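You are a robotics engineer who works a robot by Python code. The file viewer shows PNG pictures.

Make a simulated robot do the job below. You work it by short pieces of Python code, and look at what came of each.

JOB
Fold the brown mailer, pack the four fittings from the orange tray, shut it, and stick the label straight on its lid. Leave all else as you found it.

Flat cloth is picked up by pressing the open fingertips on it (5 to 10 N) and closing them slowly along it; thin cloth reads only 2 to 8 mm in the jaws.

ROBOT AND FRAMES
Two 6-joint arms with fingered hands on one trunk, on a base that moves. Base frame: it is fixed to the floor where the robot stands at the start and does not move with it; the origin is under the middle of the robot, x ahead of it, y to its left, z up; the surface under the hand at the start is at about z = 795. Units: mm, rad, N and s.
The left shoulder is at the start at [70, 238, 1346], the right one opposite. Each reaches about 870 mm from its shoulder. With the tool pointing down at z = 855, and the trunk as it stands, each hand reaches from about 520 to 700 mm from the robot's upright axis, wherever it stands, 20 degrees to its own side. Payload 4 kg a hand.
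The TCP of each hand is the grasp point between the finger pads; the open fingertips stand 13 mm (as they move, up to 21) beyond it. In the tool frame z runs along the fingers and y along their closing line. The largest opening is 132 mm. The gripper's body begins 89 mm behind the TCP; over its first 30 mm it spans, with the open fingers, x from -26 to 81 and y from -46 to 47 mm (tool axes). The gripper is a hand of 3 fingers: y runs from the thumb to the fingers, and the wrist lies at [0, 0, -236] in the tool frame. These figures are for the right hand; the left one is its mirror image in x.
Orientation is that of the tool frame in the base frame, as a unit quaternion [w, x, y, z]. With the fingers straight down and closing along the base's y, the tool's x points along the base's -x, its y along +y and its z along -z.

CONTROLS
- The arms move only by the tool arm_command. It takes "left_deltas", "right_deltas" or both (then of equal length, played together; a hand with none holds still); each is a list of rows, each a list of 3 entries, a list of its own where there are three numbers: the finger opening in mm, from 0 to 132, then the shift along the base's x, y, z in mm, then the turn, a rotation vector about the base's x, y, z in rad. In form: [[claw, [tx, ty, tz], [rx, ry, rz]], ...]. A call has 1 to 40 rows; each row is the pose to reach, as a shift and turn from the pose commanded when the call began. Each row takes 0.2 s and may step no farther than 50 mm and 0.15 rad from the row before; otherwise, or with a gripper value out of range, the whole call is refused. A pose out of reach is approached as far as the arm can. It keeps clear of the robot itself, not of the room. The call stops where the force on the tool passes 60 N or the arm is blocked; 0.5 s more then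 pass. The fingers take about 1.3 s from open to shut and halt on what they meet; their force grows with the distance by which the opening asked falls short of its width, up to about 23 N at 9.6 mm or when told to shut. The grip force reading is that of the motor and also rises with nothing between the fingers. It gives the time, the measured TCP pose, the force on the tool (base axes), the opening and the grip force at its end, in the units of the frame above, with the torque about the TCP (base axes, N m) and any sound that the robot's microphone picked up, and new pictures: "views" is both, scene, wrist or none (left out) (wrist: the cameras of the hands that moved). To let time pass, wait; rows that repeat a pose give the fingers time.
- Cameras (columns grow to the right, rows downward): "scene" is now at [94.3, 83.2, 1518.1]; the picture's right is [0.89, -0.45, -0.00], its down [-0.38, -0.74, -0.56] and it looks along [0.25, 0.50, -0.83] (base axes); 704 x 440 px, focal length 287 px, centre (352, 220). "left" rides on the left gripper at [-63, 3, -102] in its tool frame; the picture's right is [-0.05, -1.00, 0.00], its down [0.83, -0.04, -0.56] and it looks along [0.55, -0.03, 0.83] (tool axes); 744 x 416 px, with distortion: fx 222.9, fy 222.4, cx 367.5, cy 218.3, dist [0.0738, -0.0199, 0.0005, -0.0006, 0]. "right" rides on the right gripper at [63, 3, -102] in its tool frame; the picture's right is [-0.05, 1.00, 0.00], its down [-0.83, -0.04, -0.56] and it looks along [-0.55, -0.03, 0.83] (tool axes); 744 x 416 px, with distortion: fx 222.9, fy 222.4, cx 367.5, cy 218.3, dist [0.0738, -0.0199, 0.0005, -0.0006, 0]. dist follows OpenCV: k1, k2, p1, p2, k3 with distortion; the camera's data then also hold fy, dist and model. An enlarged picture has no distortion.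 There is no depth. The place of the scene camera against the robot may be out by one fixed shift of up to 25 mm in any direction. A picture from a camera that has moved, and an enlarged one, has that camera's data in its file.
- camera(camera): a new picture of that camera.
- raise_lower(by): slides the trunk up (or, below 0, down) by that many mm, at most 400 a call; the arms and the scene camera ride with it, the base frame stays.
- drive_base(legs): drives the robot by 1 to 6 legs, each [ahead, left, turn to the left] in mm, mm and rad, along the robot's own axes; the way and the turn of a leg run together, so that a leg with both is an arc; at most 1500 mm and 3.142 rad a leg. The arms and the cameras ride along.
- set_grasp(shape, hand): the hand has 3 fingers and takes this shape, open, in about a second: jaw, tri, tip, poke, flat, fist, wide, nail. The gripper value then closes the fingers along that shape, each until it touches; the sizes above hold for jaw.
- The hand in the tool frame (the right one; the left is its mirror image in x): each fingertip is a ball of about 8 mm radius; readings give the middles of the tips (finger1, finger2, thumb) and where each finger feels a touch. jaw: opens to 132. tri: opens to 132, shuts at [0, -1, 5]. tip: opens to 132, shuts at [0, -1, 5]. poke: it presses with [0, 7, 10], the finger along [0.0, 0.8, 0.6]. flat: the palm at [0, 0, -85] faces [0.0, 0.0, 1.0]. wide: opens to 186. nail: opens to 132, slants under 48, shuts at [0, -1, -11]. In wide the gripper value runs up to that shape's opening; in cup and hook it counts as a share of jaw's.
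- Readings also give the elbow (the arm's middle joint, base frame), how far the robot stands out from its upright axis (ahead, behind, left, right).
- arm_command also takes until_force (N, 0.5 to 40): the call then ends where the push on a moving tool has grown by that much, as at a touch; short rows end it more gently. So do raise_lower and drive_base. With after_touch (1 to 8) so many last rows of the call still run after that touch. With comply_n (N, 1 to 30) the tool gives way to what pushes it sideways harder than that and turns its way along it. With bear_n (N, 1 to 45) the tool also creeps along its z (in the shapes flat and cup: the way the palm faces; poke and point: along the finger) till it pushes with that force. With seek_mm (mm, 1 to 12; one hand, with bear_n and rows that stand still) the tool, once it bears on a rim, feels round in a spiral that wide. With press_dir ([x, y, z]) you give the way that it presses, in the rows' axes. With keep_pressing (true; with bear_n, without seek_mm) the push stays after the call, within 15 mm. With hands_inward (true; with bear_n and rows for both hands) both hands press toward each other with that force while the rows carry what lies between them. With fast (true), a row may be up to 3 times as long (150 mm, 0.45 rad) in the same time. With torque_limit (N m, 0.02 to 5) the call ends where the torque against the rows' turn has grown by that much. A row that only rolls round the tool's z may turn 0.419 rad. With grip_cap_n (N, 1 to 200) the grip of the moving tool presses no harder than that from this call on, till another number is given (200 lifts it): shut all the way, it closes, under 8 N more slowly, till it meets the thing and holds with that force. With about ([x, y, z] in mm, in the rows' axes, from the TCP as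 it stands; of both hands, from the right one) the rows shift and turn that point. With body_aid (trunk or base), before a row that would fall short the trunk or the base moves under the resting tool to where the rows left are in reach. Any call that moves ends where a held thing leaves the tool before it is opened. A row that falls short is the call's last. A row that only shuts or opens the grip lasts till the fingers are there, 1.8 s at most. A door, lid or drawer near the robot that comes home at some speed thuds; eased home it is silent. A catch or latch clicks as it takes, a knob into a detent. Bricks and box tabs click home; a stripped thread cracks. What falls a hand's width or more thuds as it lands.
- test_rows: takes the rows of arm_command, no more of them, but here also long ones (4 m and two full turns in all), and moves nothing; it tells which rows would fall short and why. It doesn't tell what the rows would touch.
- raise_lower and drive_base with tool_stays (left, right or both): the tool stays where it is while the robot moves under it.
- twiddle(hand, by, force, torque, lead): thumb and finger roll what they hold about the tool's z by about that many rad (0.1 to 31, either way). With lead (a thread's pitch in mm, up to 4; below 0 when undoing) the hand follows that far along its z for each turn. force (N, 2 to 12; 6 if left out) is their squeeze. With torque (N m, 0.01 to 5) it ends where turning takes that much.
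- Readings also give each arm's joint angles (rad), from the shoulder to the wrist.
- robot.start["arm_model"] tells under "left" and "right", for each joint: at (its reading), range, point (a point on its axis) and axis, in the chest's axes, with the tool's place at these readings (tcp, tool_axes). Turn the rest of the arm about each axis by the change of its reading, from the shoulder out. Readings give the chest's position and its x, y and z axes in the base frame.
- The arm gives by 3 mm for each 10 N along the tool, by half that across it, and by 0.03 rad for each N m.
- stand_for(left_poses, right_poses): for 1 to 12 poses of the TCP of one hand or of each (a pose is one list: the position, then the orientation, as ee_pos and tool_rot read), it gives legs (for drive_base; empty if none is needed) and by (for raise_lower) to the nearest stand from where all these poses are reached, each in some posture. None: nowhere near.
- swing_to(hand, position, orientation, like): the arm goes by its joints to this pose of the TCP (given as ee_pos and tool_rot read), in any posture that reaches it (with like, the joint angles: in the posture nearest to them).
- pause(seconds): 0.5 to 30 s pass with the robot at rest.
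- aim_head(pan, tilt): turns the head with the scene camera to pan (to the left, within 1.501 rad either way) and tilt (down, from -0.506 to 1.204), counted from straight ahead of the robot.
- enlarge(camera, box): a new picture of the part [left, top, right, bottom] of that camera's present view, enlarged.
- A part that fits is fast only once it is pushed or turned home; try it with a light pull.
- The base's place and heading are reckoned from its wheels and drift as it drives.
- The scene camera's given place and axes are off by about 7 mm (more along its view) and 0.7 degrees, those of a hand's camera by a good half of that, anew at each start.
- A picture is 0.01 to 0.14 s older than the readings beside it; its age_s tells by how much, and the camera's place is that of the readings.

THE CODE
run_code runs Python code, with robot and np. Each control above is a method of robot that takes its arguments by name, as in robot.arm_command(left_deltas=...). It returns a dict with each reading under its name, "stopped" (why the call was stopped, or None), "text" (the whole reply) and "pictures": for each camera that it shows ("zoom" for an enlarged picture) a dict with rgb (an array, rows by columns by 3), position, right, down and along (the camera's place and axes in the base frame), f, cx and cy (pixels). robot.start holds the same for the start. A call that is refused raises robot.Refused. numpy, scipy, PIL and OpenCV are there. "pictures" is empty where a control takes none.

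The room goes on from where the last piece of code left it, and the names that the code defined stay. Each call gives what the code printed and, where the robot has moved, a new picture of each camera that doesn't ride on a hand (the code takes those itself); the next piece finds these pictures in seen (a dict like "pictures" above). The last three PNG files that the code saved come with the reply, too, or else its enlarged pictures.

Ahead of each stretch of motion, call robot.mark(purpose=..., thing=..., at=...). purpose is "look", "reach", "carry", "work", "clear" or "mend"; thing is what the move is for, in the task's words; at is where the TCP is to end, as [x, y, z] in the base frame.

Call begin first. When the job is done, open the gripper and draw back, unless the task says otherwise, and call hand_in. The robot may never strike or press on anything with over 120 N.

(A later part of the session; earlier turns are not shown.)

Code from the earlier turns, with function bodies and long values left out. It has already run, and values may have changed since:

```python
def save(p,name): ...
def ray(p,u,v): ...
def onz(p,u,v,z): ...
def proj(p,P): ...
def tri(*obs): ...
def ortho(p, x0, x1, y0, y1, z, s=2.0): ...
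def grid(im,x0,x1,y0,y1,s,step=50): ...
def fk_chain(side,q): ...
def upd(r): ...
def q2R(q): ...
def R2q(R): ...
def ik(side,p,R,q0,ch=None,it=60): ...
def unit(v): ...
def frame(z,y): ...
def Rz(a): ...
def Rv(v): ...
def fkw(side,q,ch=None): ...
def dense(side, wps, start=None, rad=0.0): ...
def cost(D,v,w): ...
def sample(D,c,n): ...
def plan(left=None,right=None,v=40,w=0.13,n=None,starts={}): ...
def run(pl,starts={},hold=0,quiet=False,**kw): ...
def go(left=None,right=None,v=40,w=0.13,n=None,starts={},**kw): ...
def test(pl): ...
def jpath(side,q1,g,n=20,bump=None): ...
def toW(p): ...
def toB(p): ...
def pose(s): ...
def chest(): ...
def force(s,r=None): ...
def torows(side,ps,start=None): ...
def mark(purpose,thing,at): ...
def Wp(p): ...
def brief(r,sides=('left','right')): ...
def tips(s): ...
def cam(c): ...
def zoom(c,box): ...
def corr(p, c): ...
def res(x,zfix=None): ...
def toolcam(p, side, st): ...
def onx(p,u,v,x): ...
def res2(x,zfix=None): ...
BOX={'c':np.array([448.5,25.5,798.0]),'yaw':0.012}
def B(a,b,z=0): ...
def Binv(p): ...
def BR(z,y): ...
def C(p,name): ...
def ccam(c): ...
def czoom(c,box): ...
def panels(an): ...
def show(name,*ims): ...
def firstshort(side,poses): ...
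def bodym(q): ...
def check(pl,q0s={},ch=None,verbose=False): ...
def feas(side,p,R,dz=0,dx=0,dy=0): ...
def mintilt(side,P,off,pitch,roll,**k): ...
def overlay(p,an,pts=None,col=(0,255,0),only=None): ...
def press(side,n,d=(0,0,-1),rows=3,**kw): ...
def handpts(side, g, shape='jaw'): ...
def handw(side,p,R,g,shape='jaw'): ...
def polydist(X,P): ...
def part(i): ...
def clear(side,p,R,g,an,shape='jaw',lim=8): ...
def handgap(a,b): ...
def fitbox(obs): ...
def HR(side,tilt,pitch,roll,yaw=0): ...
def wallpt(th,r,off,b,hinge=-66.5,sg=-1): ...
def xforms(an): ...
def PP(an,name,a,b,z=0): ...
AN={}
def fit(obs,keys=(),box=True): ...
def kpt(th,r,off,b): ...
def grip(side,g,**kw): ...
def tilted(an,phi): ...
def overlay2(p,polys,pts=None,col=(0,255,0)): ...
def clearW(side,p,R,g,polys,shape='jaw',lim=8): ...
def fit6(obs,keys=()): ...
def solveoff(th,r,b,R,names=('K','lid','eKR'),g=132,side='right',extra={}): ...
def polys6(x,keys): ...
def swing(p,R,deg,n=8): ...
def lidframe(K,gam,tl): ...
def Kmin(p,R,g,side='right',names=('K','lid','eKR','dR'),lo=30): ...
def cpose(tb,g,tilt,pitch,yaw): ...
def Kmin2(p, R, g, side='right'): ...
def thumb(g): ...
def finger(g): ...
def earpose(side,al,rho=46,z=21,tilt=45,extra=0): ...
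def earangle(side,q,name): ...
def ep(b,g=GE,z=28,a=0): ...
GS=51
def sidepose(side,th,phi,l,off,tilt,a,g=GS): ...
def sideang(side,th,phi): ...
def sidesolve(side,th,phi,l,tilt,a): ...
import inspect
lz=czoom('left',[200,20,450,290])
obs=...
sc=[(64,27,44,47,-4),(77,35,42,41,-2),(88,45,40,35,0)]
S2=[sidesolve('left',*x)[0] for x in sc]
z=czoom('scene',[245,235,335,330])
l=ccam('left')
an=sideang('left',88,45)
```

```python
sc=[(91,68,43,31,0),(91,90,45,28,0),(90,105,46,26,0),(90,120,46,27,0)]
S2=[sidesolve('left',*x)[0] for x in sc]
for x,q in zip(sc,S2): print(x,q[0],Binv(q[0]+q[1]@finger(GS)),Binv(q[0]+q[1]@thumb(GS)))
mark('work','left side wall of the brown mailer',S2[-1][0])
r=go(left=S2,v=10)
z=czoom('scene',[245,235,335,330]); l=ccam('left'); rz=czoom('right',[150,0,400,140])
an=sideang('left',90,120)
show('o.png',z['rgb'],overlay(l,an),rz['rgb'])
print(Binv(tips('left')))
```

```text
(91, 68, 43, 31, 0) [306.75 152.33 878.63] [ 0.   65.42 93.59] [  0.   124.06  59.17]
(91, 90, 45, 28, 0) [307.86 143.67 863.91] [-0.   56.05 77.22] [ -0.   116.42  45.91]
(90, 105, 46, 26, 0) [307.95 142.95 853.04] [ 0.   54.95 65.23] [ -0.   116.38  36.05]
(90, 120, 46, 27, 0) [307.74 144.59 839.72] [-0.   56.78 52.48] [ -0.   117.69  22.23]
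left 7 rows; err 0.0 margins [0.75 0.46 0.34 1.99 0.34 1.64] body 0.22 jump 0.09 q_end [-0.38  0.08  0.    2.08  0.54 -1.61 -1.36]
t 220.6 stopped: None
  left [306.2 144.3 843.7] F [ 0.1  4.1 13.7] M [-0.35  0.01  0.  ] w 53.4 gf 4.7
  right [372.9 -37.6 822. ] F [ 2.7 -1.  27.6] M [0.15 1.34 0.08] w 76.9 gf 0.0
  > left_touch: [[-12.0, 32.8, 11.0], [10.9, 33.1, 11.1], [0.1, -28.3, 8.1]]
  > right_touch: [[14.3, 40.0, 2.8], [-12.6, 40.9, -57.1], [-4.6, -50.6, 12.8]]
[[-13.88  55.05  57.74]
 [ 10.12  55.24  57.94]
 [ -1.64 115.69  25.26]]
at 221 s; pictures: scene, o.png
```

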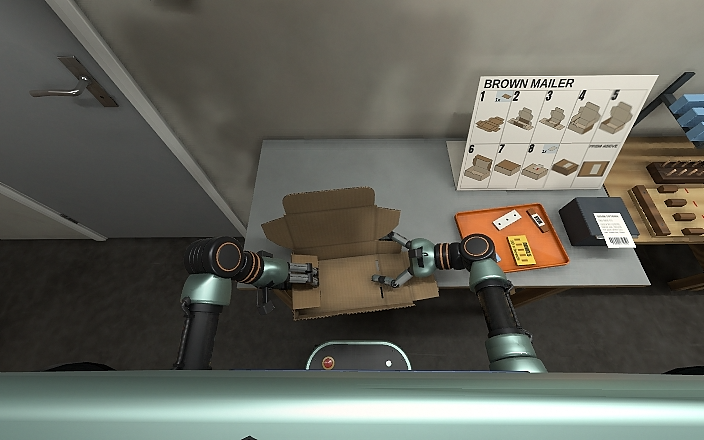

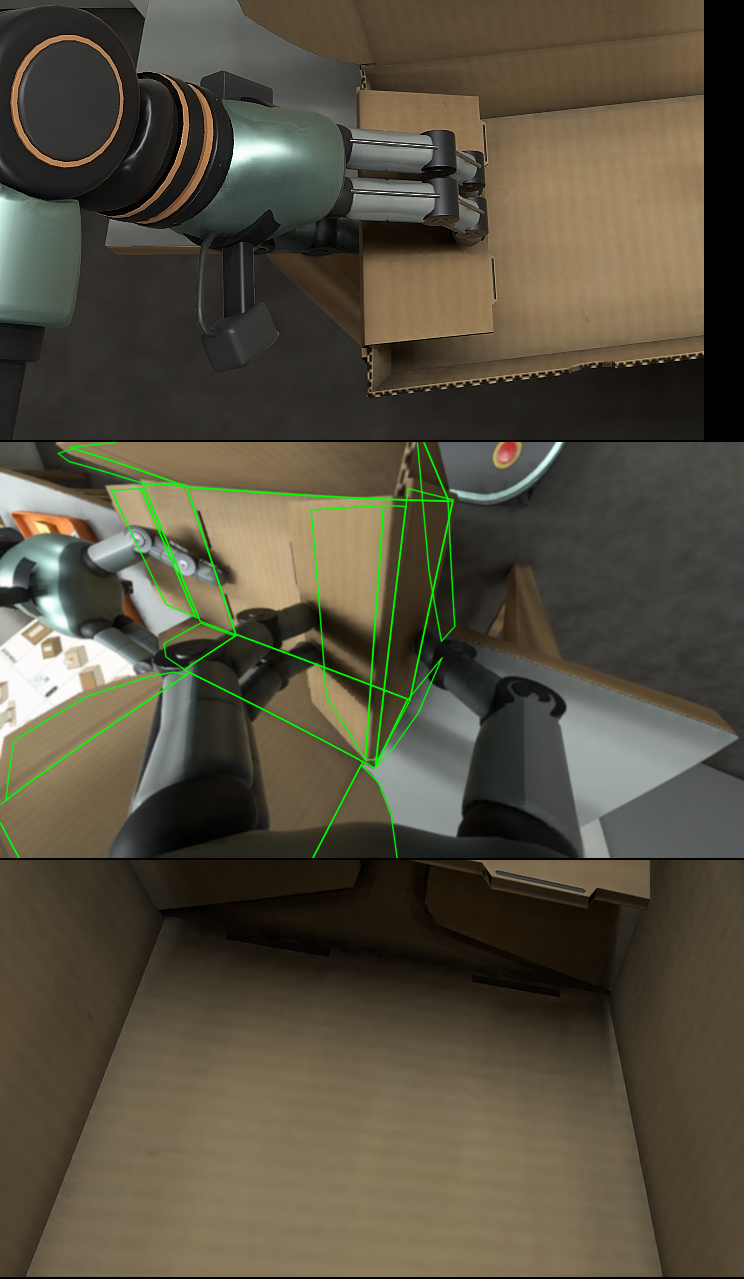

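```python
zz=czoom('scene',[235,175,455,335])
AN.update(oL=91,sL=56,iL=56,eFL=90,eKL=90)
obs=[(z,370,394,'F',-128.5,105),(z,703,354,'F',-128.5,-38),(z,362,66,'K',127.5,105),(z,479,97,'iL',60,237),(z,492,331,'iL',-60,237),(z,359,91,'iL',63,177.5),(z,365,345,'iL',-63,177.5)]
fit([o for i,o in enumerate(obs) if i!=1],['F','oL','sL','iL'],box=False)
show('o.png',overlay(zz,AN),overlay(z,AN))
print(Binv(tips('right')), clear('right',*pose('right'),75,AN,shape='wide'))
for g in (74,136,160):
    X,r_=handw('right',np.zeros(3),np.eye(3),g,'wide'); print(g); print(np.c_[X,r_][[0,3,6,9,12,15,17]].round(1)); print(np.c_[X,r_][36:54:3].round(1))
```

```text
box [319.   56.4 798. ] 0.127 {'F': 73, 'K': 77, 'lid': 1, 'dR': 0, 'oL': 87, 'eFL': 90, 'eKL': 90, 'sL': 75, 'iL': 34} res [0.1 0.7 1.7 0.8 0.9 1. ]
[[  83.89  -94.81   43.44]
 [  89.98 -104.89   23.34]
 [  -1.18  -91.67   10.08]] {'base': (0.8, 'thtip'), 'K': (-2.3, 'f1tip'), 'lid': (3.9, 'f1tip'), 'eKR': (-10.3, 'f2prox'), 'dR': (0.6, 'f1mid'), 'oR': (4.8, 'thtip'), 'table': (4.0, 'thtip')}
74
[[ 12.   28.  -92.   13. ]
 [ 12.   41.5 -64.2  11.8]
 [ 12.   50.6 -45.6  11. ]
 [ 12.   51.6 -25.9  10.1]
 [ 12.   52.3 -12.8   9.5]
 [ 12.   47.9  -2.4   8.6]
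 [ 12.   45.    4.5   8. ]]
[[  0.  -28.  -92.   13. ]
 [  0.  -41.5 -64.2  11.8]
 [  0.  -50.6 -45.6  11. ]
 [  0.  -51.6 -25.9  10.1]
 [  0.  -52.3 -12.8   9.5]
 [  0.  -47.9  -2.4   8.6]]
136
[[ 12.   28.  -92.   13. ]
 [ 12.   48.4 -66.8  11.8]
 [ 12.   62.  -50.   11. ]
 [ 12.   71.6 -29.   10.1]
 [ 12.   78.  -15.    9.5]
 [ 12.   76.8  -3.3   8.6]
 [ 12.   76.    4.5   8. ]]
[[  0.  -28.  -92.   13. ]
 [  0.  -48.4 -66.8  11.8]
 [  0.  -62.  -50.   11. ]
 [  0.  -71.6 -29.   10.1]
 [  0.  -78.  -15.    9.5]
 [  0.  -76.8  -3.3   8.6]]
160
[[ 12.   28.  -92.   13. ]
 [ 12.   48.4 -66.8  11.8]
 [ 12.   62.  -50.   11. ]
 [ 12.   78.8 -29.   10.1]
 [ 12.   90.  -15.    9.5]
 [ 12.   88.8  -3.3   8.6]
 [ 12.   88.    4.5   8. ]]
[[  0.  -28.  -92.   13. ]
 [  0.  -48.4 -66.8  11.8]
 [  0.  -62.  -50.   11. ]
 [  0.  -78.8 -29.   10.1]
 [  0.  -90.  -15.    9.5]
 [  0.  -88.8  -3.3   8.6]]
at 221 s; pictures: o.png
```

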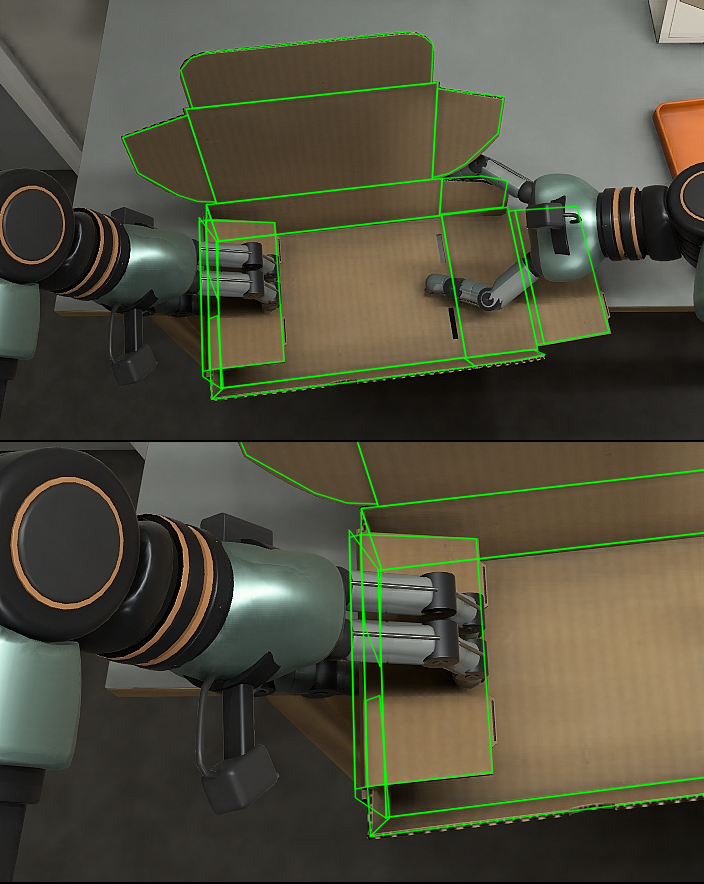

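```python
pv=tips('right')[2].copy()
p,R=pose('left')
pc=p+np.array([0,-0.5,-2.5])
dy=-0.17
path=[(pv+Rz(a)@(pc-pv),Rz(a)@R,GS) for a in np.linspace(0,dy,5)[1:]]
path=[(q[0]-np.array([0,-0.5,-2.5]),q[1],q[2]) for q in path]   # rows are relative to the commanded pose: keep the present depth
print(path[-1][0])
mark('work','brown mailer',path[-1][0])
press('right',9,rows=3,keep_pressing=True)
r=go(left=path,v=8)
BOX['c'][:2]=(pv+Rz(dy)@(BOX['c']-pv))[:2];BOX['yaw']+=dy
zz=czoom('scene',[235,175,455,335]);l=ccam('left')
show('o.png',overlay(zz,AN),overlay(l,AN))
print(BOX,Binv(tips('left')),Binv(tips('right')))
```

```text
[336.75 145.69 843.7 ]
t 221.8 stopped: None
  left [306.4 144.5 843.4] F [-3.4  2.7 13.3] M [-0.37 -0.09 -0.08] w 52.9 gf 4.9
  right [372.  -37.1 821.8] F [4.4 1.2 9.2] M [ 0.1   0.54 -0.1 ] w 75.3 gf 0.1
  > left_mean force: [-3.27, 3.0, 13.79]
  > left_touch: [[-11.6, 33.4, 11.4], [10.8, 32.7, 10.9], [-0.2, -26.2, 7.1]]
  > right_mean force: [3.63, 1.43, 13.99]
  > right_touch: [[14.1, 38.5, 2.8], -, [-5.5, -51.0, 13.0]]
left 4 rows; err 0.0 margins [0.81 0.49 0.46 2.27 0.28 1.5 ] body 0.25 jump 0.04 q_end [-0.22  0.09  0.    1.96  0.59 -1.72 -1.51]
t 223.1 stopped: None
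  left [335.5 143.9 843.4] F [-8.1  2.  14. ] M [-0.41  0.05 -0.18] w 52.7 gf 4.1
  right [373.4 -37.6 823.4] F [ 6.4 -2.   7.8] M [ 0.21  0.42 -0.2 ] w 76.4 gf 0.0
  > left_touch: [[-12.7, 33.3, 10.7], [10.9, 32.2, 10.8], [-0.1, -26.6, 6.7]]
  > right_touch: [[13.1, 40.2, 3.6], [-12.5, 38.9, -60.5], [-4.7, -50.5, 12.9]]
{'c': array([334.56,  56.85, 798.  ]), 'yaw': -0.04300000000000001} [[-14.57  52.76  57.18]
 [  8.94  52.48  58.97]
 [ -2.91 114.41  27.  ]] [[ 83.84 -79.97  46.91]
 [ 89.65 -90.    25.73]
 [ -1.01 -92.09  10.77]]
at 223 s; pictures: scene, o.png
```

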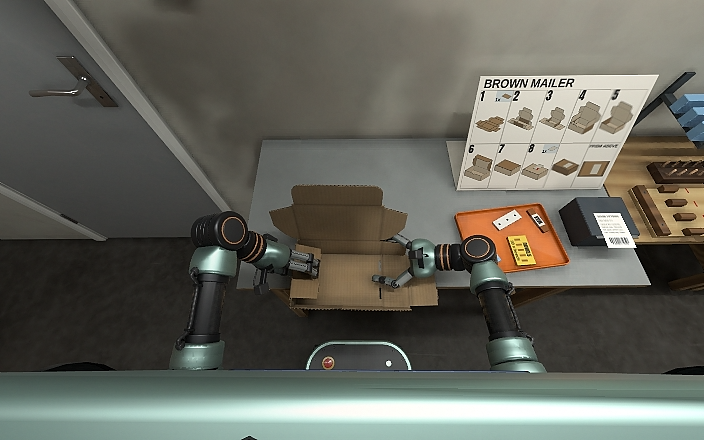

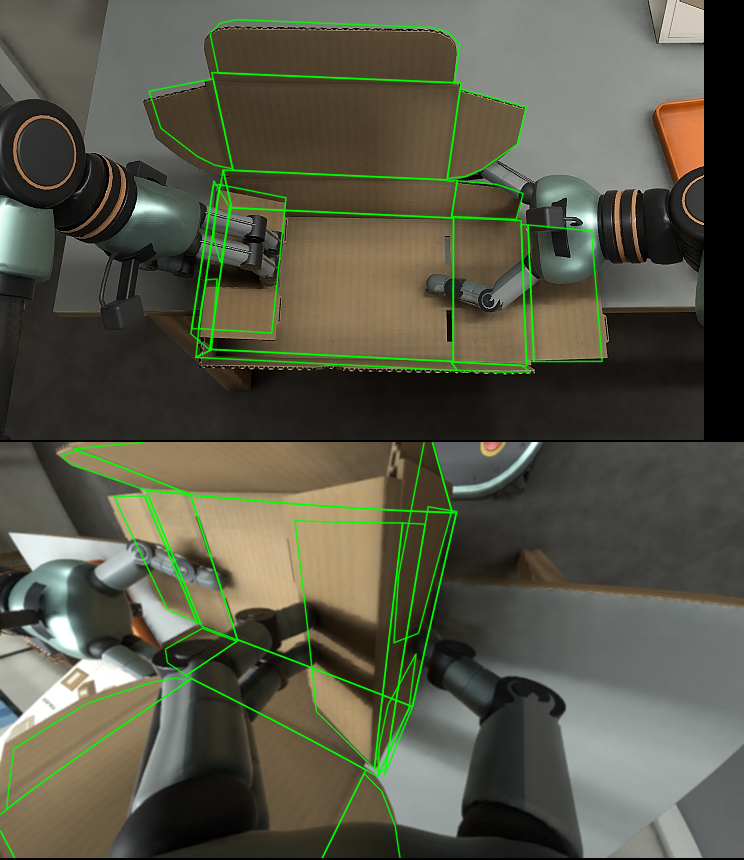

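```python
z1=czoom('scene',[280,225,380,320]); z2=czoom('scene',[360,225,460,320])
show('o.png',grid(z1) if False else z1['rgb'],z2['rgb'])
```

```text
at 223 s; pictures: o.png
```

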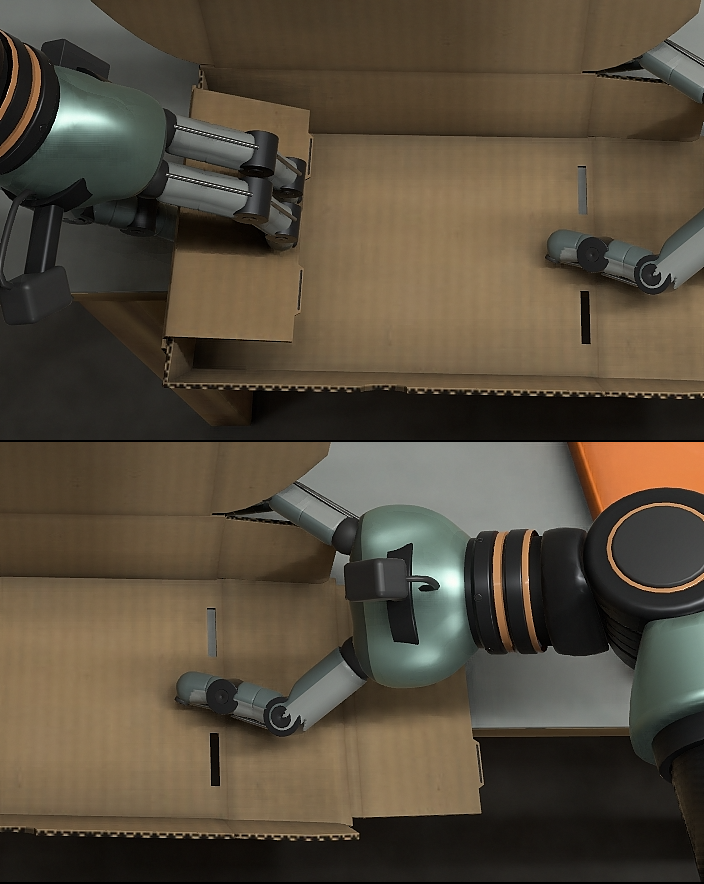

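```python
obs=[(z1,582.5,190,'base',35,-100.5),(z1,585.5,317,'base',-35,-100.5),(z1,166,385,'F',-128.5,105),(z1,201,66,'K',127.5,105),(z1,309,110,'iL',60,237),(z1,293,342,'iL',-60,237),(z1,194,86,'iL',63,177.5),(z1,166,337,'iL',-63,177.5),
(z2,481,813-442,'iR',-60,-237),(z2,358,836-442,'eFR',-112,-166)]
fit(obs[:-1],['F','K','oL','sL','iL'])
zz=czoom('scene',[235,175,455,335])
show('o.png',overlay(zz,AN),overlay(z1,AN))
print(Binv(tips('left')),Binv(tips('right')),Binv(pose('right')[0]))
print([ (Binv(q[0]).round(1),q[2]) for q in ep]); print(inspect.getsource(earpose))
```

```text
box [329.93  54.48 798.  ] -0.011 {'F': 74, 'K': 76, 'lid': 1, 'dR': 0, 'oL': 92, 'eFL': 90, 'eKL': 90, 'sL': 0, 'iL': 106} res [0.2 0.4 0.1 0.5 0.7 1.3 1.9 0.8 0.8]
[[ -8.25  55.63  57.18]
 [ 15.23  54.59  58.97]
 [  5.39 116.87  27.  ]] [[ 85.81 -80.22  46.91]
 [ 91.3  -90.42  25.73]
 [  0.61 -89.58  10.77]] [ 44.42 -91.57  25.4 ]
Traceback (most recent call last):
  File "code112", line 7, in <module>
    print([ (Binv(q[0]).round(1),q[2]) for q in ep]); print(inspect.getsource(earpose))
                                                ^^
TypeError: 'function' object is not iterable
at 223 s; pictures: o.png
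```

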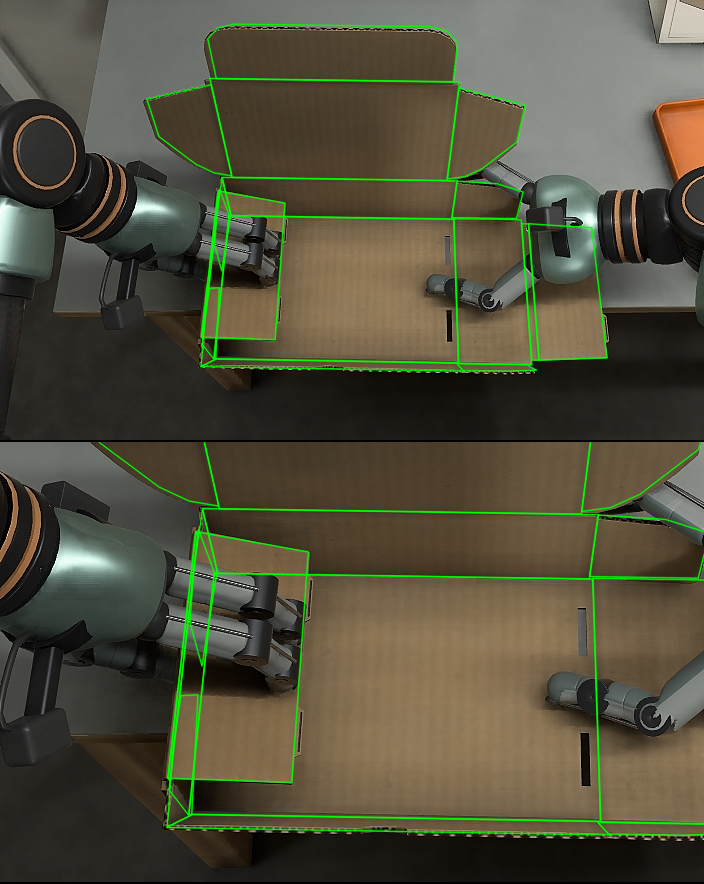

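```python
AN.update(sL=53,iL=53,eKR=10)
p,R=pose('right')
R45=HR('right',45,0,0)
from scipy.spatial.transform import Rotation as RR_, Slerp as SL_
def mixR(A,Bm,t): return SL_([0,1],RR_.from_matrix([A,Bm]))(t).as_matrix()
path=[(B(53,-97,35),R,78),(B(52,-150,40),mixR(R,R45,.3),80),(B(40,-190,40),mixR(R,R45,.7),110),(B(8,-196,35),R45,170),(B(0,-182,31),R45,178),(B(0,-149,28),R45,178)]
pl=plan(right=path,v=20)
check(pl)
for q in pl['right']: print(Binv(q[0]).round(0),round(q[2]),clear('right',*q,AN,shape='wide',lim=6))
```

```text
right 11 rows; err 0.0 margins [0.88 0.45 0.7  1.69 0.47 2.58] body 0.207 jump 0.08 q_end [-0.27  0.08  0.    1.82  0.86 -1.53  0.  ]
[  53. -102.   36.] 78 {'K': (5.7, 'f1tip'), 'lid': (5.7, 'f1tip'), 'dR': (-1.9, 'f1prox')}
[  53. -122.   37.] 79 {}
[  52. -141.   39.] 80 {}
[  49. -160.   40.] 87 {}
[  43. -178.   40.] 101 {}
[  36. -191.   39.] 118 {}
[  24. -193.   38.] 139 {}
[  13. -195.   36.] 161 {}
[   3. -187.   32.] 175 {}
[   0. -168.   30.] 178 {}
[   0. -149.   28.] 178 {'eFR': (-3.5, 'thmid'), 'eKR': (5.0, 'f1mid')}
at 223 s; pictures: none, as the robot has not moved
```

```python
path[0]=(B(55,-99,34),R,78)
path[-1]=(B(0,-151,28),R45,178)
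mark('reach','right ears of the brown mailer',path[-1][0])
r=go(right=path,v=22)
zz=czoom('scene',[235,175,455,335]);rc=ccam('right')
show('o.png',overlay(zz,AN),overlay(rc,AN))
```

```text
right 10 rows; err 0.0 margins [0.88 0.46 0.7  1.69 0.47 2.58] body 0.214 jump 0.09 q_end [-0.27  0.09  0.    1.81  0.87 -1.53  0.  ]
t 225.6 stopped: None
  left [341.6 146.2 842.8] F [-0.8  5.8 11. ] M [-0.16  0.16  0.32] w 54.3 gf 5.5
  right [325.9 -95.7 820. ] F [-0.7 -2.9 -2. ] M [ 0.02  0.18 -0.29] w 172.2 gf 0.1
  > left_touch: [[-12.8, 33.6, 11.0], [9.5, 31.9, 10.5], [0.6, -30.0, 7.5]]
  > right_touch: [[15.0, 105.5, -8.0], -, -]
at 226 s; pictures: scene, o.png
```

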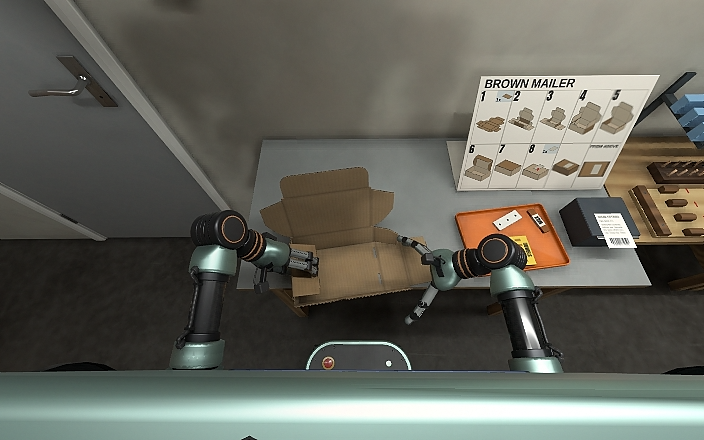

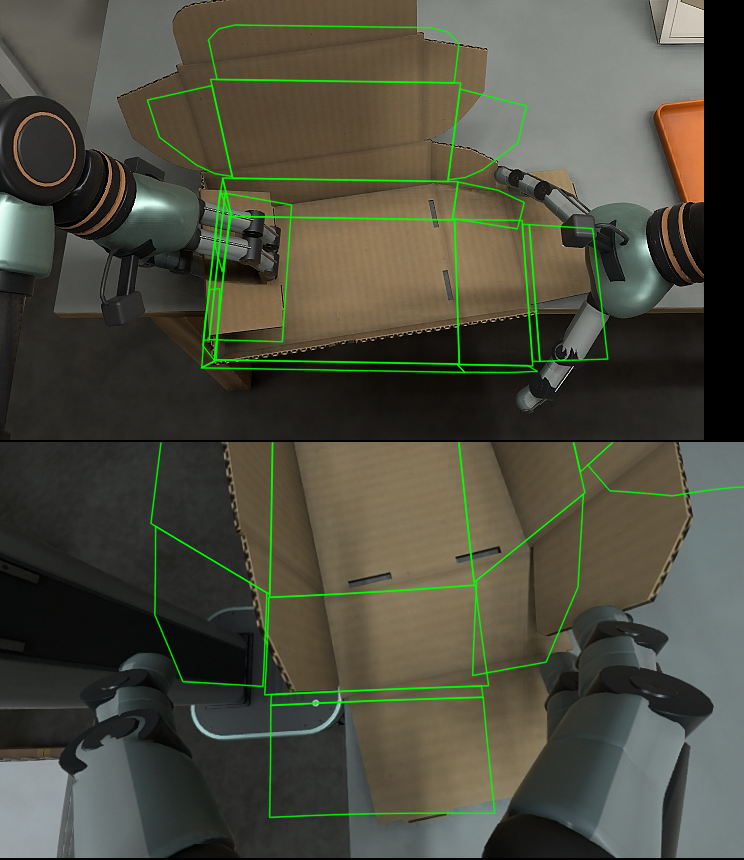

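```python
z1=czoom('scene',[280,225,380,320]); z2=czoom('scene',[360,215,460,310])
show('o.png',z1['rgb'],z2['rgb'])
```

```text
at 226 s; pictures: o.png
```

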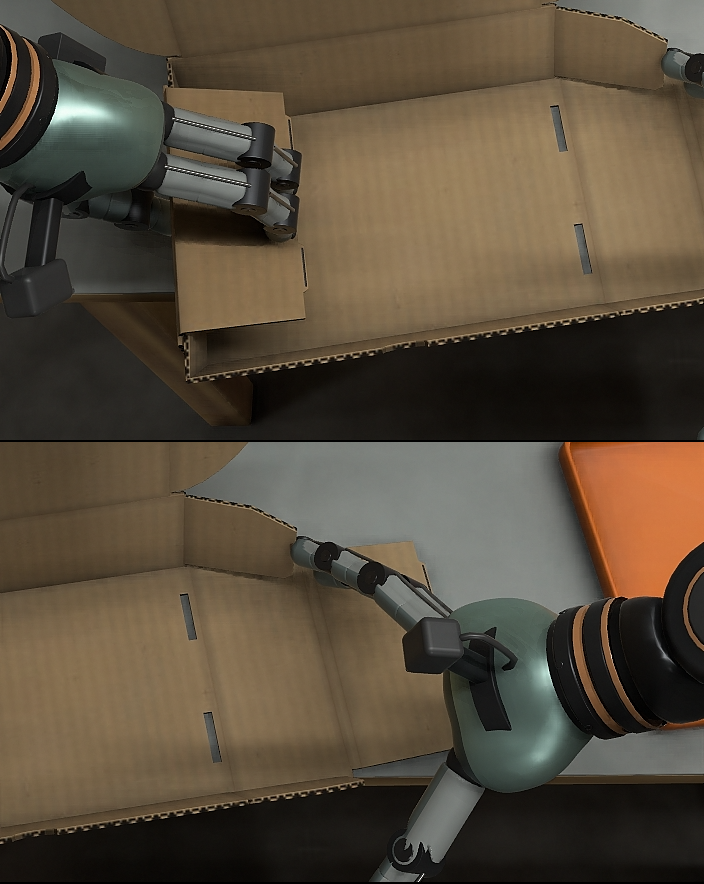

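```python
BOX['c'][:2]=[352,60];BOX['yaw']=0.16
obs=[(z1,559,128,'base',35,-100.5),(z1,583,248,'base',-35,-100.5),(z1,187,379,'F',-128.5,105),(z1,169,57,'K',127.5,105),(z1,283,92,'iL',60,237),(z1,305,318,'iL',-60,237),(z1,166,87,'iL',63,177.5),(z1,180,333,'iL',-63,177.5),
(z2,414,542-442,'iR',60,-237),(z2,363,782-442,'eFR',-112,-166),(z2,296,529-442,'eKR',112,-166),(z2,186,494-442,'K',127.5,-105),(rc,293,690-442,'eFR',-112,-166),(rc,537,635-442,'eKR',69,-166)]
fit(obs[:12],['F','K','oL','sL','iL','eKR','eFR'])
zz=czoom('scene',[235,165,455,325])
show('o.png',overlay(zz,AN),overlay(rc,AN))
print(Binv(tips('left')),Binv(tips('right')),Binv(pose('right')[0]),Binv(pose('left')[0]))
```

```text
box [350.53  60.25 798.  ] 0.157 {'F': 74, 'K': 73, 'lid': 1, 'dR': 0, 'oL': 87, 'eFL': 90, 'eKL': 90, 'sL': 61, 'iL': 50, 'eKR': 23, 'eFR': -1} res [0.4 0.6 0.5 0.5 1.  1.4 1.2 1.  1.9 1.  0.5 0.7]
[[-14.11  54.43  57.32]
 [  9.61  50.69  55.85]
 [ 10.43 115.18  25.79]] [[  50.43 -165.1    38.44]
 [  42.11 -180.12   18.71]
 [-147.32 -142.55   30.44]] [ -48.67 -150.23   22.  ] [ 4.58 86.3  44.8 ]
at 226 s; pictures: o.png
```

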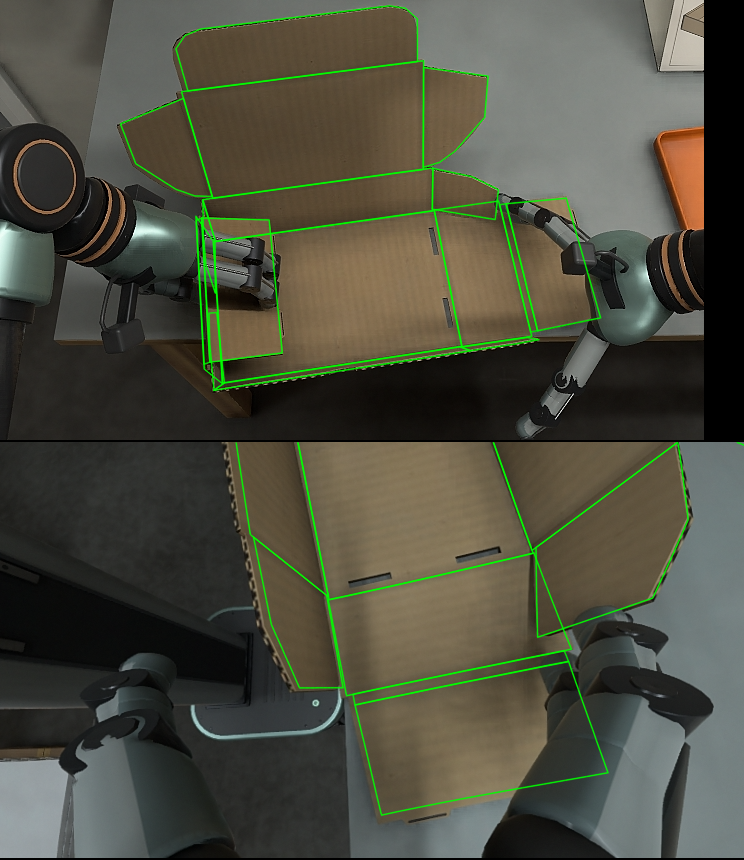

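```python
p,R=pose('right')
R45=HR('right',45,0,0)
path=[(B(-46,-168,28),mixR(R,R45,.15),178),(B(-28,-185,31),mixR(R,R45,.5),180),(B(-3,-187,31),R45,182)]
pl=plan(right=path,v=18)
for q in pl['right']: print(Binv(q[0]).round(0),round(q[2]),clear('right',*q,AN,shape='wide',lim=6))
mark('mend','right ears of the brown mailer',path[-1][0])
r=go(right=path,v=18)
zz=czoom('scene',[235,165,455,325]);rc=ccam('right')
show('o.png',overlay(zz,AN),overlay(rc,AN))
```

```text
[ -46. -166.   27.] 178 {'eKR': (-1.8, 'f1tip')}
[ -35. -179.   30.] 179 {}
[ -20. -186.   31.] 181 {}
[  -3. -187.   31.] 182 {}
right 4 rows; err 0.0 margins [0.9  0.53 0.71 1.92 0.33 2.89] body 0.293 jump 0.08 q_end [-0.04  0.15  0.    1.6   0.92 -1.68 -0.11]
t 227.0 stopped: None
  left [340.1 145.9 842.7] F [0.4 3.2 9.9] M [-0.12  0.07  0.13] w 54.3 gf 4.7
  right [ 377.8 -126.5  828.8] F [ 0.2  0.3 -0.1] M [0.01 0.03 0.01] w 181.4 gf 0.0
  > left_touch: [[-13.3, 33.6, 10.5], [10.4, 32.2, 9.5], [0.7, -29.5, 7.0]]
at 227 s; pictures: scene, o.png
```

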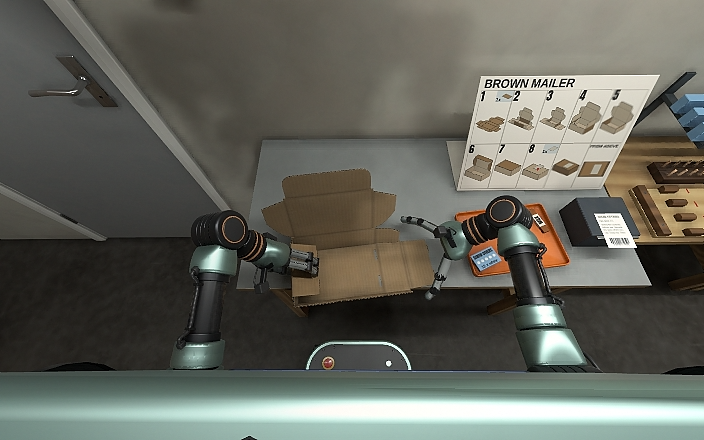

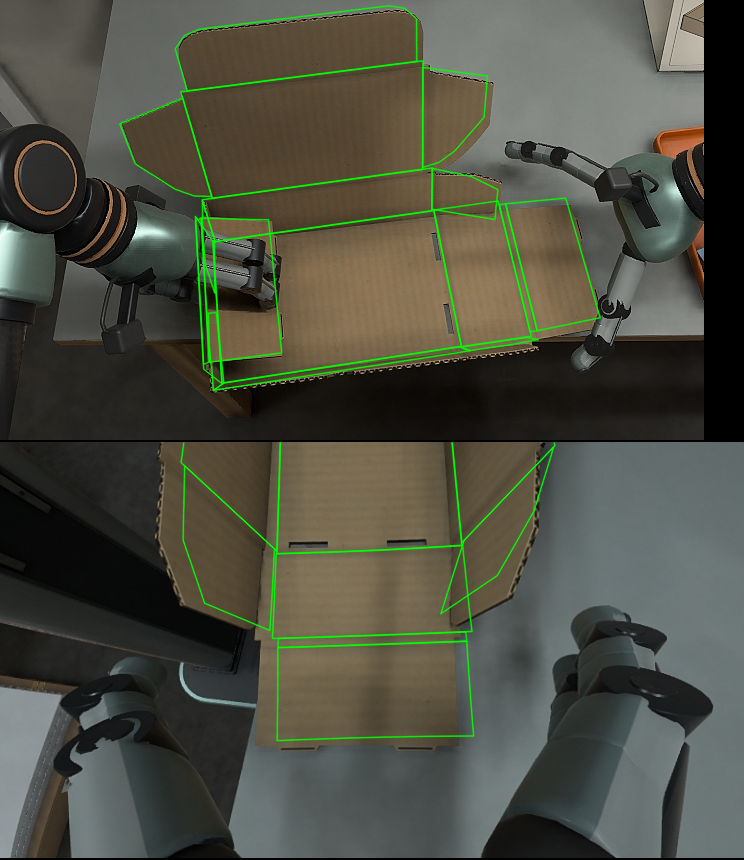

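```python
obs=[(rc,308,545-442,'base',-35,-100.5),(rc,406,542-442,'base',35,-100.5),(rc,256,745-442,'iR',-60,-237),(rc,459,745-442,'iR',60,-237),(rc,181,605-442,'eFR',-112,-166),(rc,513,598-442,'eKR',112,-166),
(zz,213,390,'F',-128.5,105),(zz,203,200,'K',127.5,105),(zz,436,246,'base',35,-100.5),(zz,448,318,'base',-35,-100.5)]
fit(obs,['F','K','eKR','eFR'])
Rq=HR('right',52,0,0)
path=[ep(-147,178,29,-2)]
print(clear('right',*path[0],AN,shape='wide',lim=8))
mark('reach','right ears of the brown mailer',path[-1][0])
r=go(right=path,v=16)
mark('work','right ears of the brown mailer',path[-1][0])
r=grip('right',70)
zz=czoom('scene',[235,165,455,325]);rc=ccam('right')
AN.update(eFR=45,eKR=45)
show('o.png',overlay(zz,AN),overlay(rc,AN))
print(Binv(tips('right')))
```

```text
box [346.35  57.7  798.  ] 0.134 {'F': 76, 'K': 72, 'lid': 1, 'dR': 0, 'oL': 87, 'eFL': 90, 'eKL': 90, 'sL': 61, 'iL': 50, 'eKR': 5, 'eFR': -6} res [1.8 1.1 2.8 2.2 0.7 0.8 0.2 2.8 1.7 2.2]
{'eFR': (-0.5, 'thmid'), 'eKR': (2.9, 'f1mid')}
right 3 rows; err 0.0 margins [1.08 0.51 0.93 1.86 0.34 2.86] body 0.266 jump 0.03 q_end [-0.07  0.11  0.    1.57  1.   -1.64 -0.14]
t 228.7 stopped: None
  left [340.1 145.9 842.6] F [-0.3  4.   9.6] M [-0.15  0.07  0.14] w 54.3 gf 5.1
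  right [360.6 -90.2 830.8] F [ 0.4 -0.2  0.1] M [-0.01  0.01  0.01] w 176.2 gf 0.1
  > left_touch: [[-13.0, 33.6, 9.7], [9.7, 32.5, 10.1], [0.8, -29.1, 7.3]]
t 229.8 stopped: None
  right [360.4 -90.3 830.7] F [ 0.  -0.9  0.9] M [-0.03  0.07  0.02] w 154.2 gf 5.1
  > left_mean force: [-1.42, 3.28, 10.26]
  > left_touch: [[-13.4, 34.4, 10.0], [10.5, 31.4, 9.5], [0.3, -28.4, 6.4]]
  > right_mean force: [0.21, -0.66, 0.72]
  > right_touch: [[12.9, 79.0, -13.8], -, [0.0, -68.2, -18.9]]
[[  82.27 -144.06   44.02]
 [  75.15 -155.69   23.32]
 [ -87.69 -147.59   33.07]]
at 230 s; pictures: scene, o.png
```

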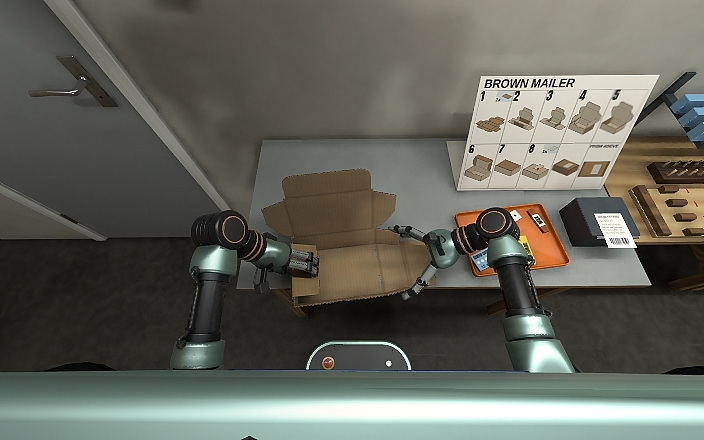

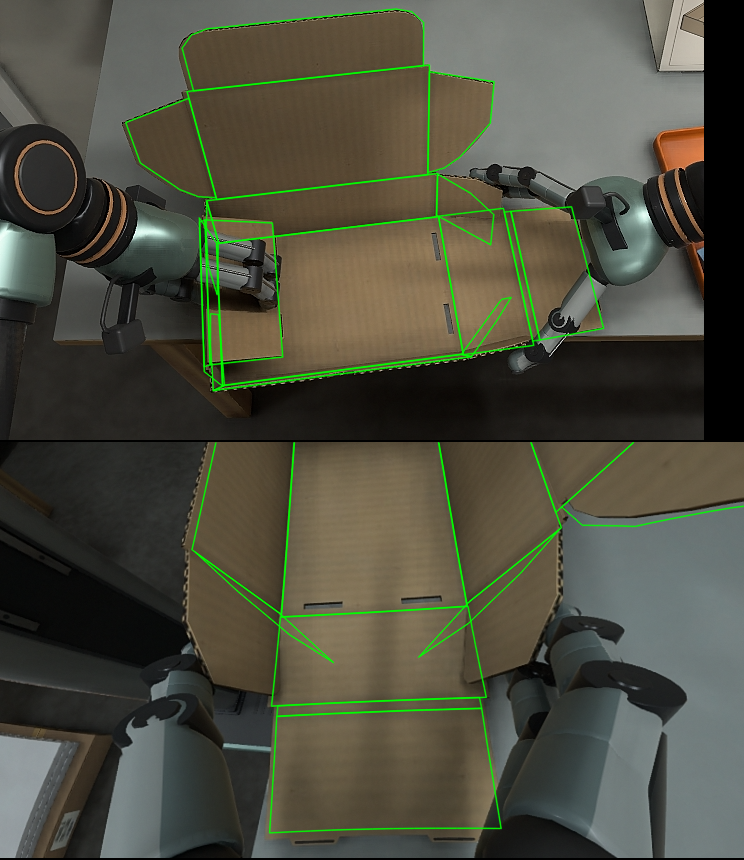

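```python
r=upd(robot.arm_command(right_deltas=[[70.,[0,0,0],[0,0,0]]]*6));brief(r)
zz=czoom('scene',[235,165,455,325]);rc=ccam('right')
show('o.png',overlay(zz,AN),overlay(rc,AN))
print(Binv(tips('right')))
```

```text
t 231.8 stopped: None
  left [340.2 145.8 842.6] F [0.2 3.9 9.8] M [-0.1   0.08  0.14] w 54.3 gf 4.8
  right [360.5 -90.6 831.2] F [-0.3 -2.3  2.5] M [-0.    0.04  0.01] w 141.0 gf 5.5
  > left_mean force: [-1.17, 3.45, 10.27]
  > left_touch: [[-13.1, 33.9, 9.6], [11.1, 31.0, 10.3], [1.1, -28.7, 7.3]]
  > right_mean force: [0.24, -1.25, 1.81]
  > right_touch: [[13.7, 74.0, -14.1], -, [0.9, -62.8, -18.5]]
[[  76.77 -141.38   42.56]
 [  68.01 -153.37   20.77]
 [ -81.61 -146.1    31.83]]
at 232 s; pictures: scene, o.png
```

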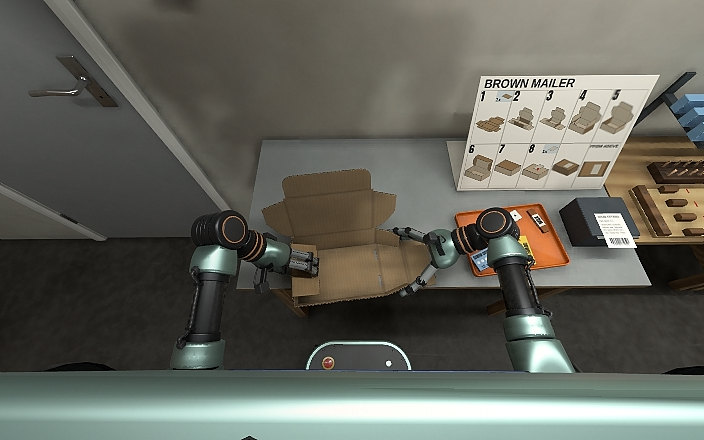

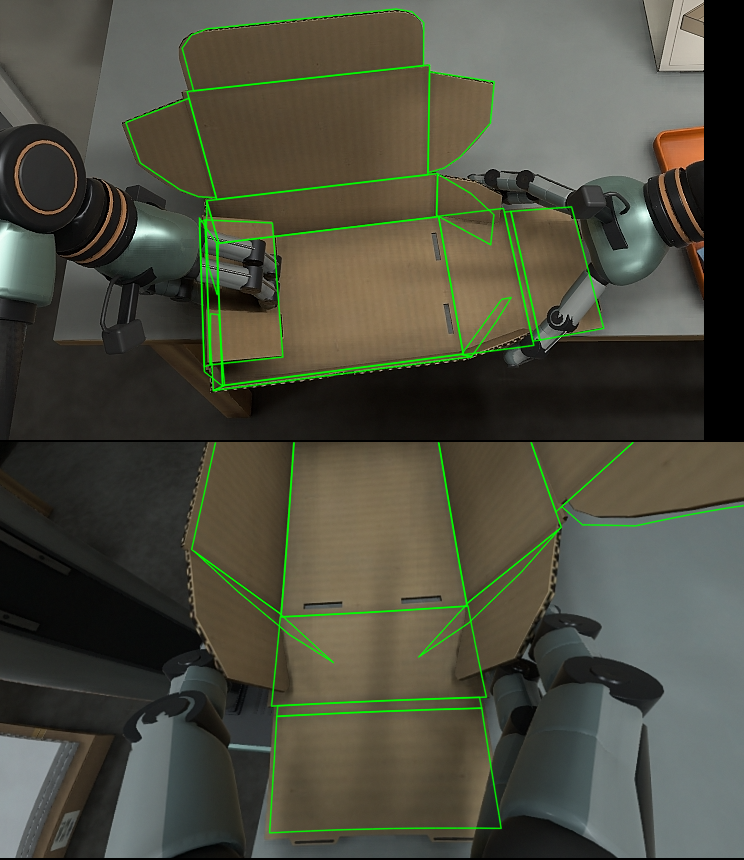

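```python
r=upd(robot.arm_command(right_deltas=[[70.,[0,0,0],[0,0,0]]]*8,grip_cap_n=200));brief(r)
zz=czoom('scene',[235,165,455,325]);rc=ccam('right')
show('o.png',overlay(zz,AN),overlay(rc,AN))
print(Binv(tips('right')));print(r['text'])
```

```text
t 235.7 stopped: None
  left [340.2 145.8 842.6] F [0.4 3.8 9.9] M [-0.12  0.08  0.14] w 54.3 gf 5.7
  right [360.7 -90.5 830.7] F [ 0.8 -0.4  0.1] M [ 0.    0.   -0.03] w 54.6 gf 0.5
  > left_mean force: [-1.38, 3.26, 10.17]
  > left_touch: [[-13.6, 33.4, 9.6], [10.4, 31.8, 9.7], [0.9, -29.4, 7.0]]
  > right_mean force: [0.42, -0.95, -0.12]
  > right_touch: [[16.2, 41.8, 14.1], -, [5.8, -28.6, 7.7]]
[[  34.71 -137.2    39.79]
 [  26.1  -152.75   20.91]
 [ -39.65 -146.06   30.67]]
time_s: 235.7
left_ee_pos: [310.0, 625.1, 842.6]
left_tool_rot: [0.236, 0.968, 0.081, 0.018]
left_contact_force: [-0.4, 3.8, 9.9]
left_mean force: [-1.38, 3.26, 10.17]
left_moment: [-0.13, 0.05, 0.14]
left_grip_width: 54.3
left_grasp_force: 5.7
left_shape: wide
left_fingertips: [[-12.3, 36.7, 4.9], [11.7, 35.3, 5.7], [0.3, -34.9, 3.4]]
left_touch: [[-13.6, 33.4, 9.6], [10.4, 31.8, 9.7], [0.9, -29.4, 7.0]]
left_joint angles: [-0.227, 0.07, 0.0, 1.97, 0.552, -1.73, -1.503]
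left_elbow: [-18.4, 670.2, 1027.5]
right_ee_pos: [379.3, 398.3, 830.7]
right_tool_rot: [-0.359, 0.519, 0.734, 0.251]
right_contact_force: [0.9, -0.2, 0.1]
right_mean force: [0.42, -0.95, -0.12]
right_moment: [0.0, 0.0, -0.03]
right_grip_width: 54.6
right_grasp_force: 0.5
right_shape: wide
right_fingertips: [[12.9, 40.3, 4.7], [-11.6, 31.8, 4.1], [-0.1, -34.0, 3.4]]
right_touch: [[16.2, 41.8, 14.1], -, [5.8, -28.6, 7.7]]
right_joint angles: [-0.086, 0.11, 0.0, 1.592, 1.007, -1.635, -0.129]
right_elbow: [136.3, 160.8, 1029.4]
right joints allow a turn about the tool's z of: [3.142, -2.793]
trunk travel left (down, up): [-792.0, 148.0]
robot x, y, heading: [5.9, 415.9, 0.21]
stands out: [435.0, 235.0, 309.0, 329.0]
chest position: [9.6, 413.7, 1346.3]
chest axes: [[0.9785, 0.2063, -0.0005], [-0.2063, 0.9785, -0.0001], [0.0005, 0.0002, 1.0]]
head pan, tilt: [0.0, 1.098]
at 236 s; pictures: scene, o.png
```

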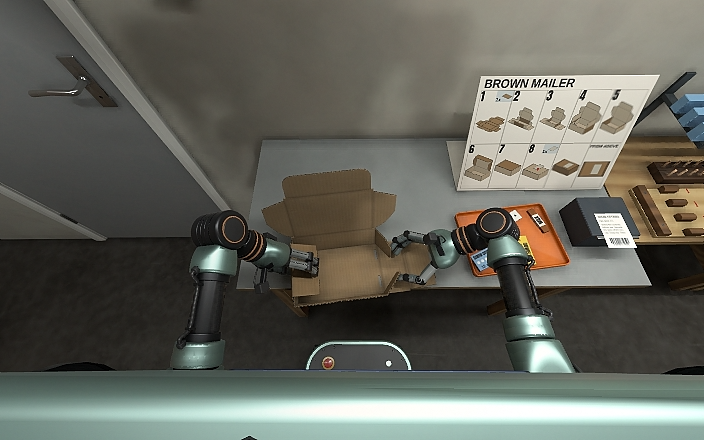

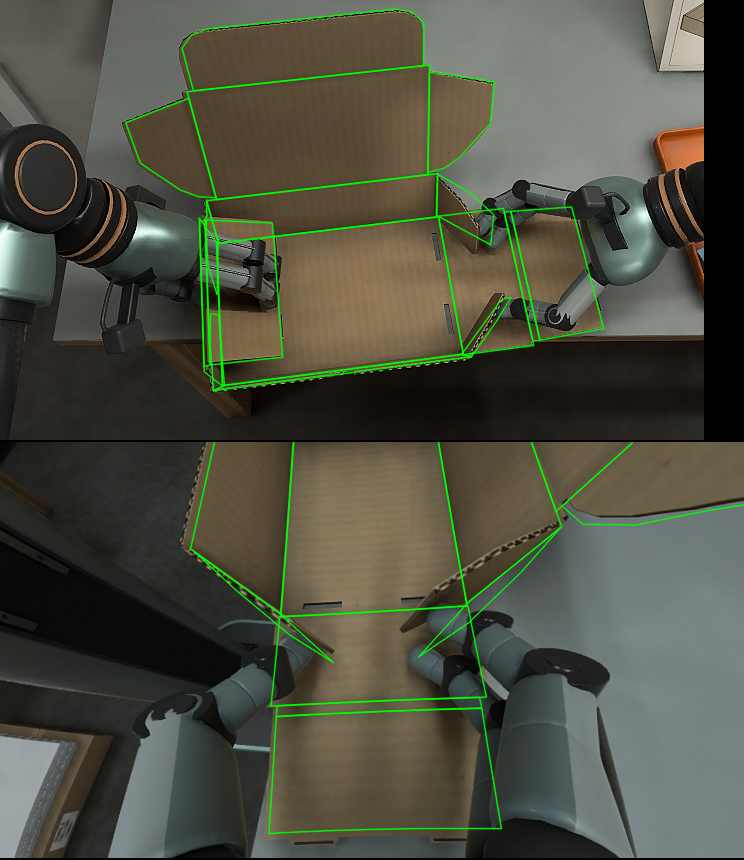

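```python
path=[ep(-140,74,29,-1),ep(-99,74,29,0)]
mark('work','right ears of the brown mailer',path[-1][0])
r=go(right=path,v=9)
r=upd(robot.pause(seconds=8));brief(r)
zz=czoom('scene',[235,165,455,325]);rc=ccam('right')
AN.update(eFR=120,eKR=120)
show('o.png',overlay(zz,AN),overlay(rc,AN))
print(Binv(tips('right')))
```

```text
right 6 rows; err 0.0 margins [1.07 0.37 0.92 1.88 0.37 2.87] body 0.129 jump 0.03 q_end [-0.08 -0.03  0.    1.59  0.87 -1.64 -0.13]
t 237.4 stopped: None
  left [340.2 145.8 842.5] F [-0.1  2.9 10.2] M [-0.11  0.03  0.11] w 54.3 gf 5.1
  right [362.3 -42.8 830. ] F [ 0.7 -1.9  0.2] M [0.02 0.01 0.01] w 71.0 gf 5.0
  > left_touch: [[-12.6, 33.3, 10.5], [11.1, 31.5, 9.6], [0.7, -28.6, 6.8]]
  > right_touch: [[15.5, 45.2, 14.9], -, [5.0, -48.9, 13.6]]
t 245.5 stopped: None
  left [340.3 145.8 842.5] F [-0.1  3.   9.7] M [-0.16  0.12  0.09] w 54.3 gf 5.2
  right [362.4 -42.7 829.8] F [-0.3 -0.9  0. ] M [0.   0.01 0.04] w 69.9 gf 0.2
  > left_mean force: [-1.02, 2.83, 10.07]
  > left_touch: [[-13.1, 33.1, 10.2], [11.0, 30.7, 9.8], [0.8, -29.6, 7.3]]
  > right_mean force: [0.56, -0.94, 0.2]
  > right_touch: [[16.5, 44.0, 15.2], -, [5.2, -48.0, 14.4]]
[[  44.25  -91.48   38.61]
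 [  46.   -105.01   18.99]
 [ -40.13  -98.4    29.34]]
at 245 s; pictures: scene, o.png
```

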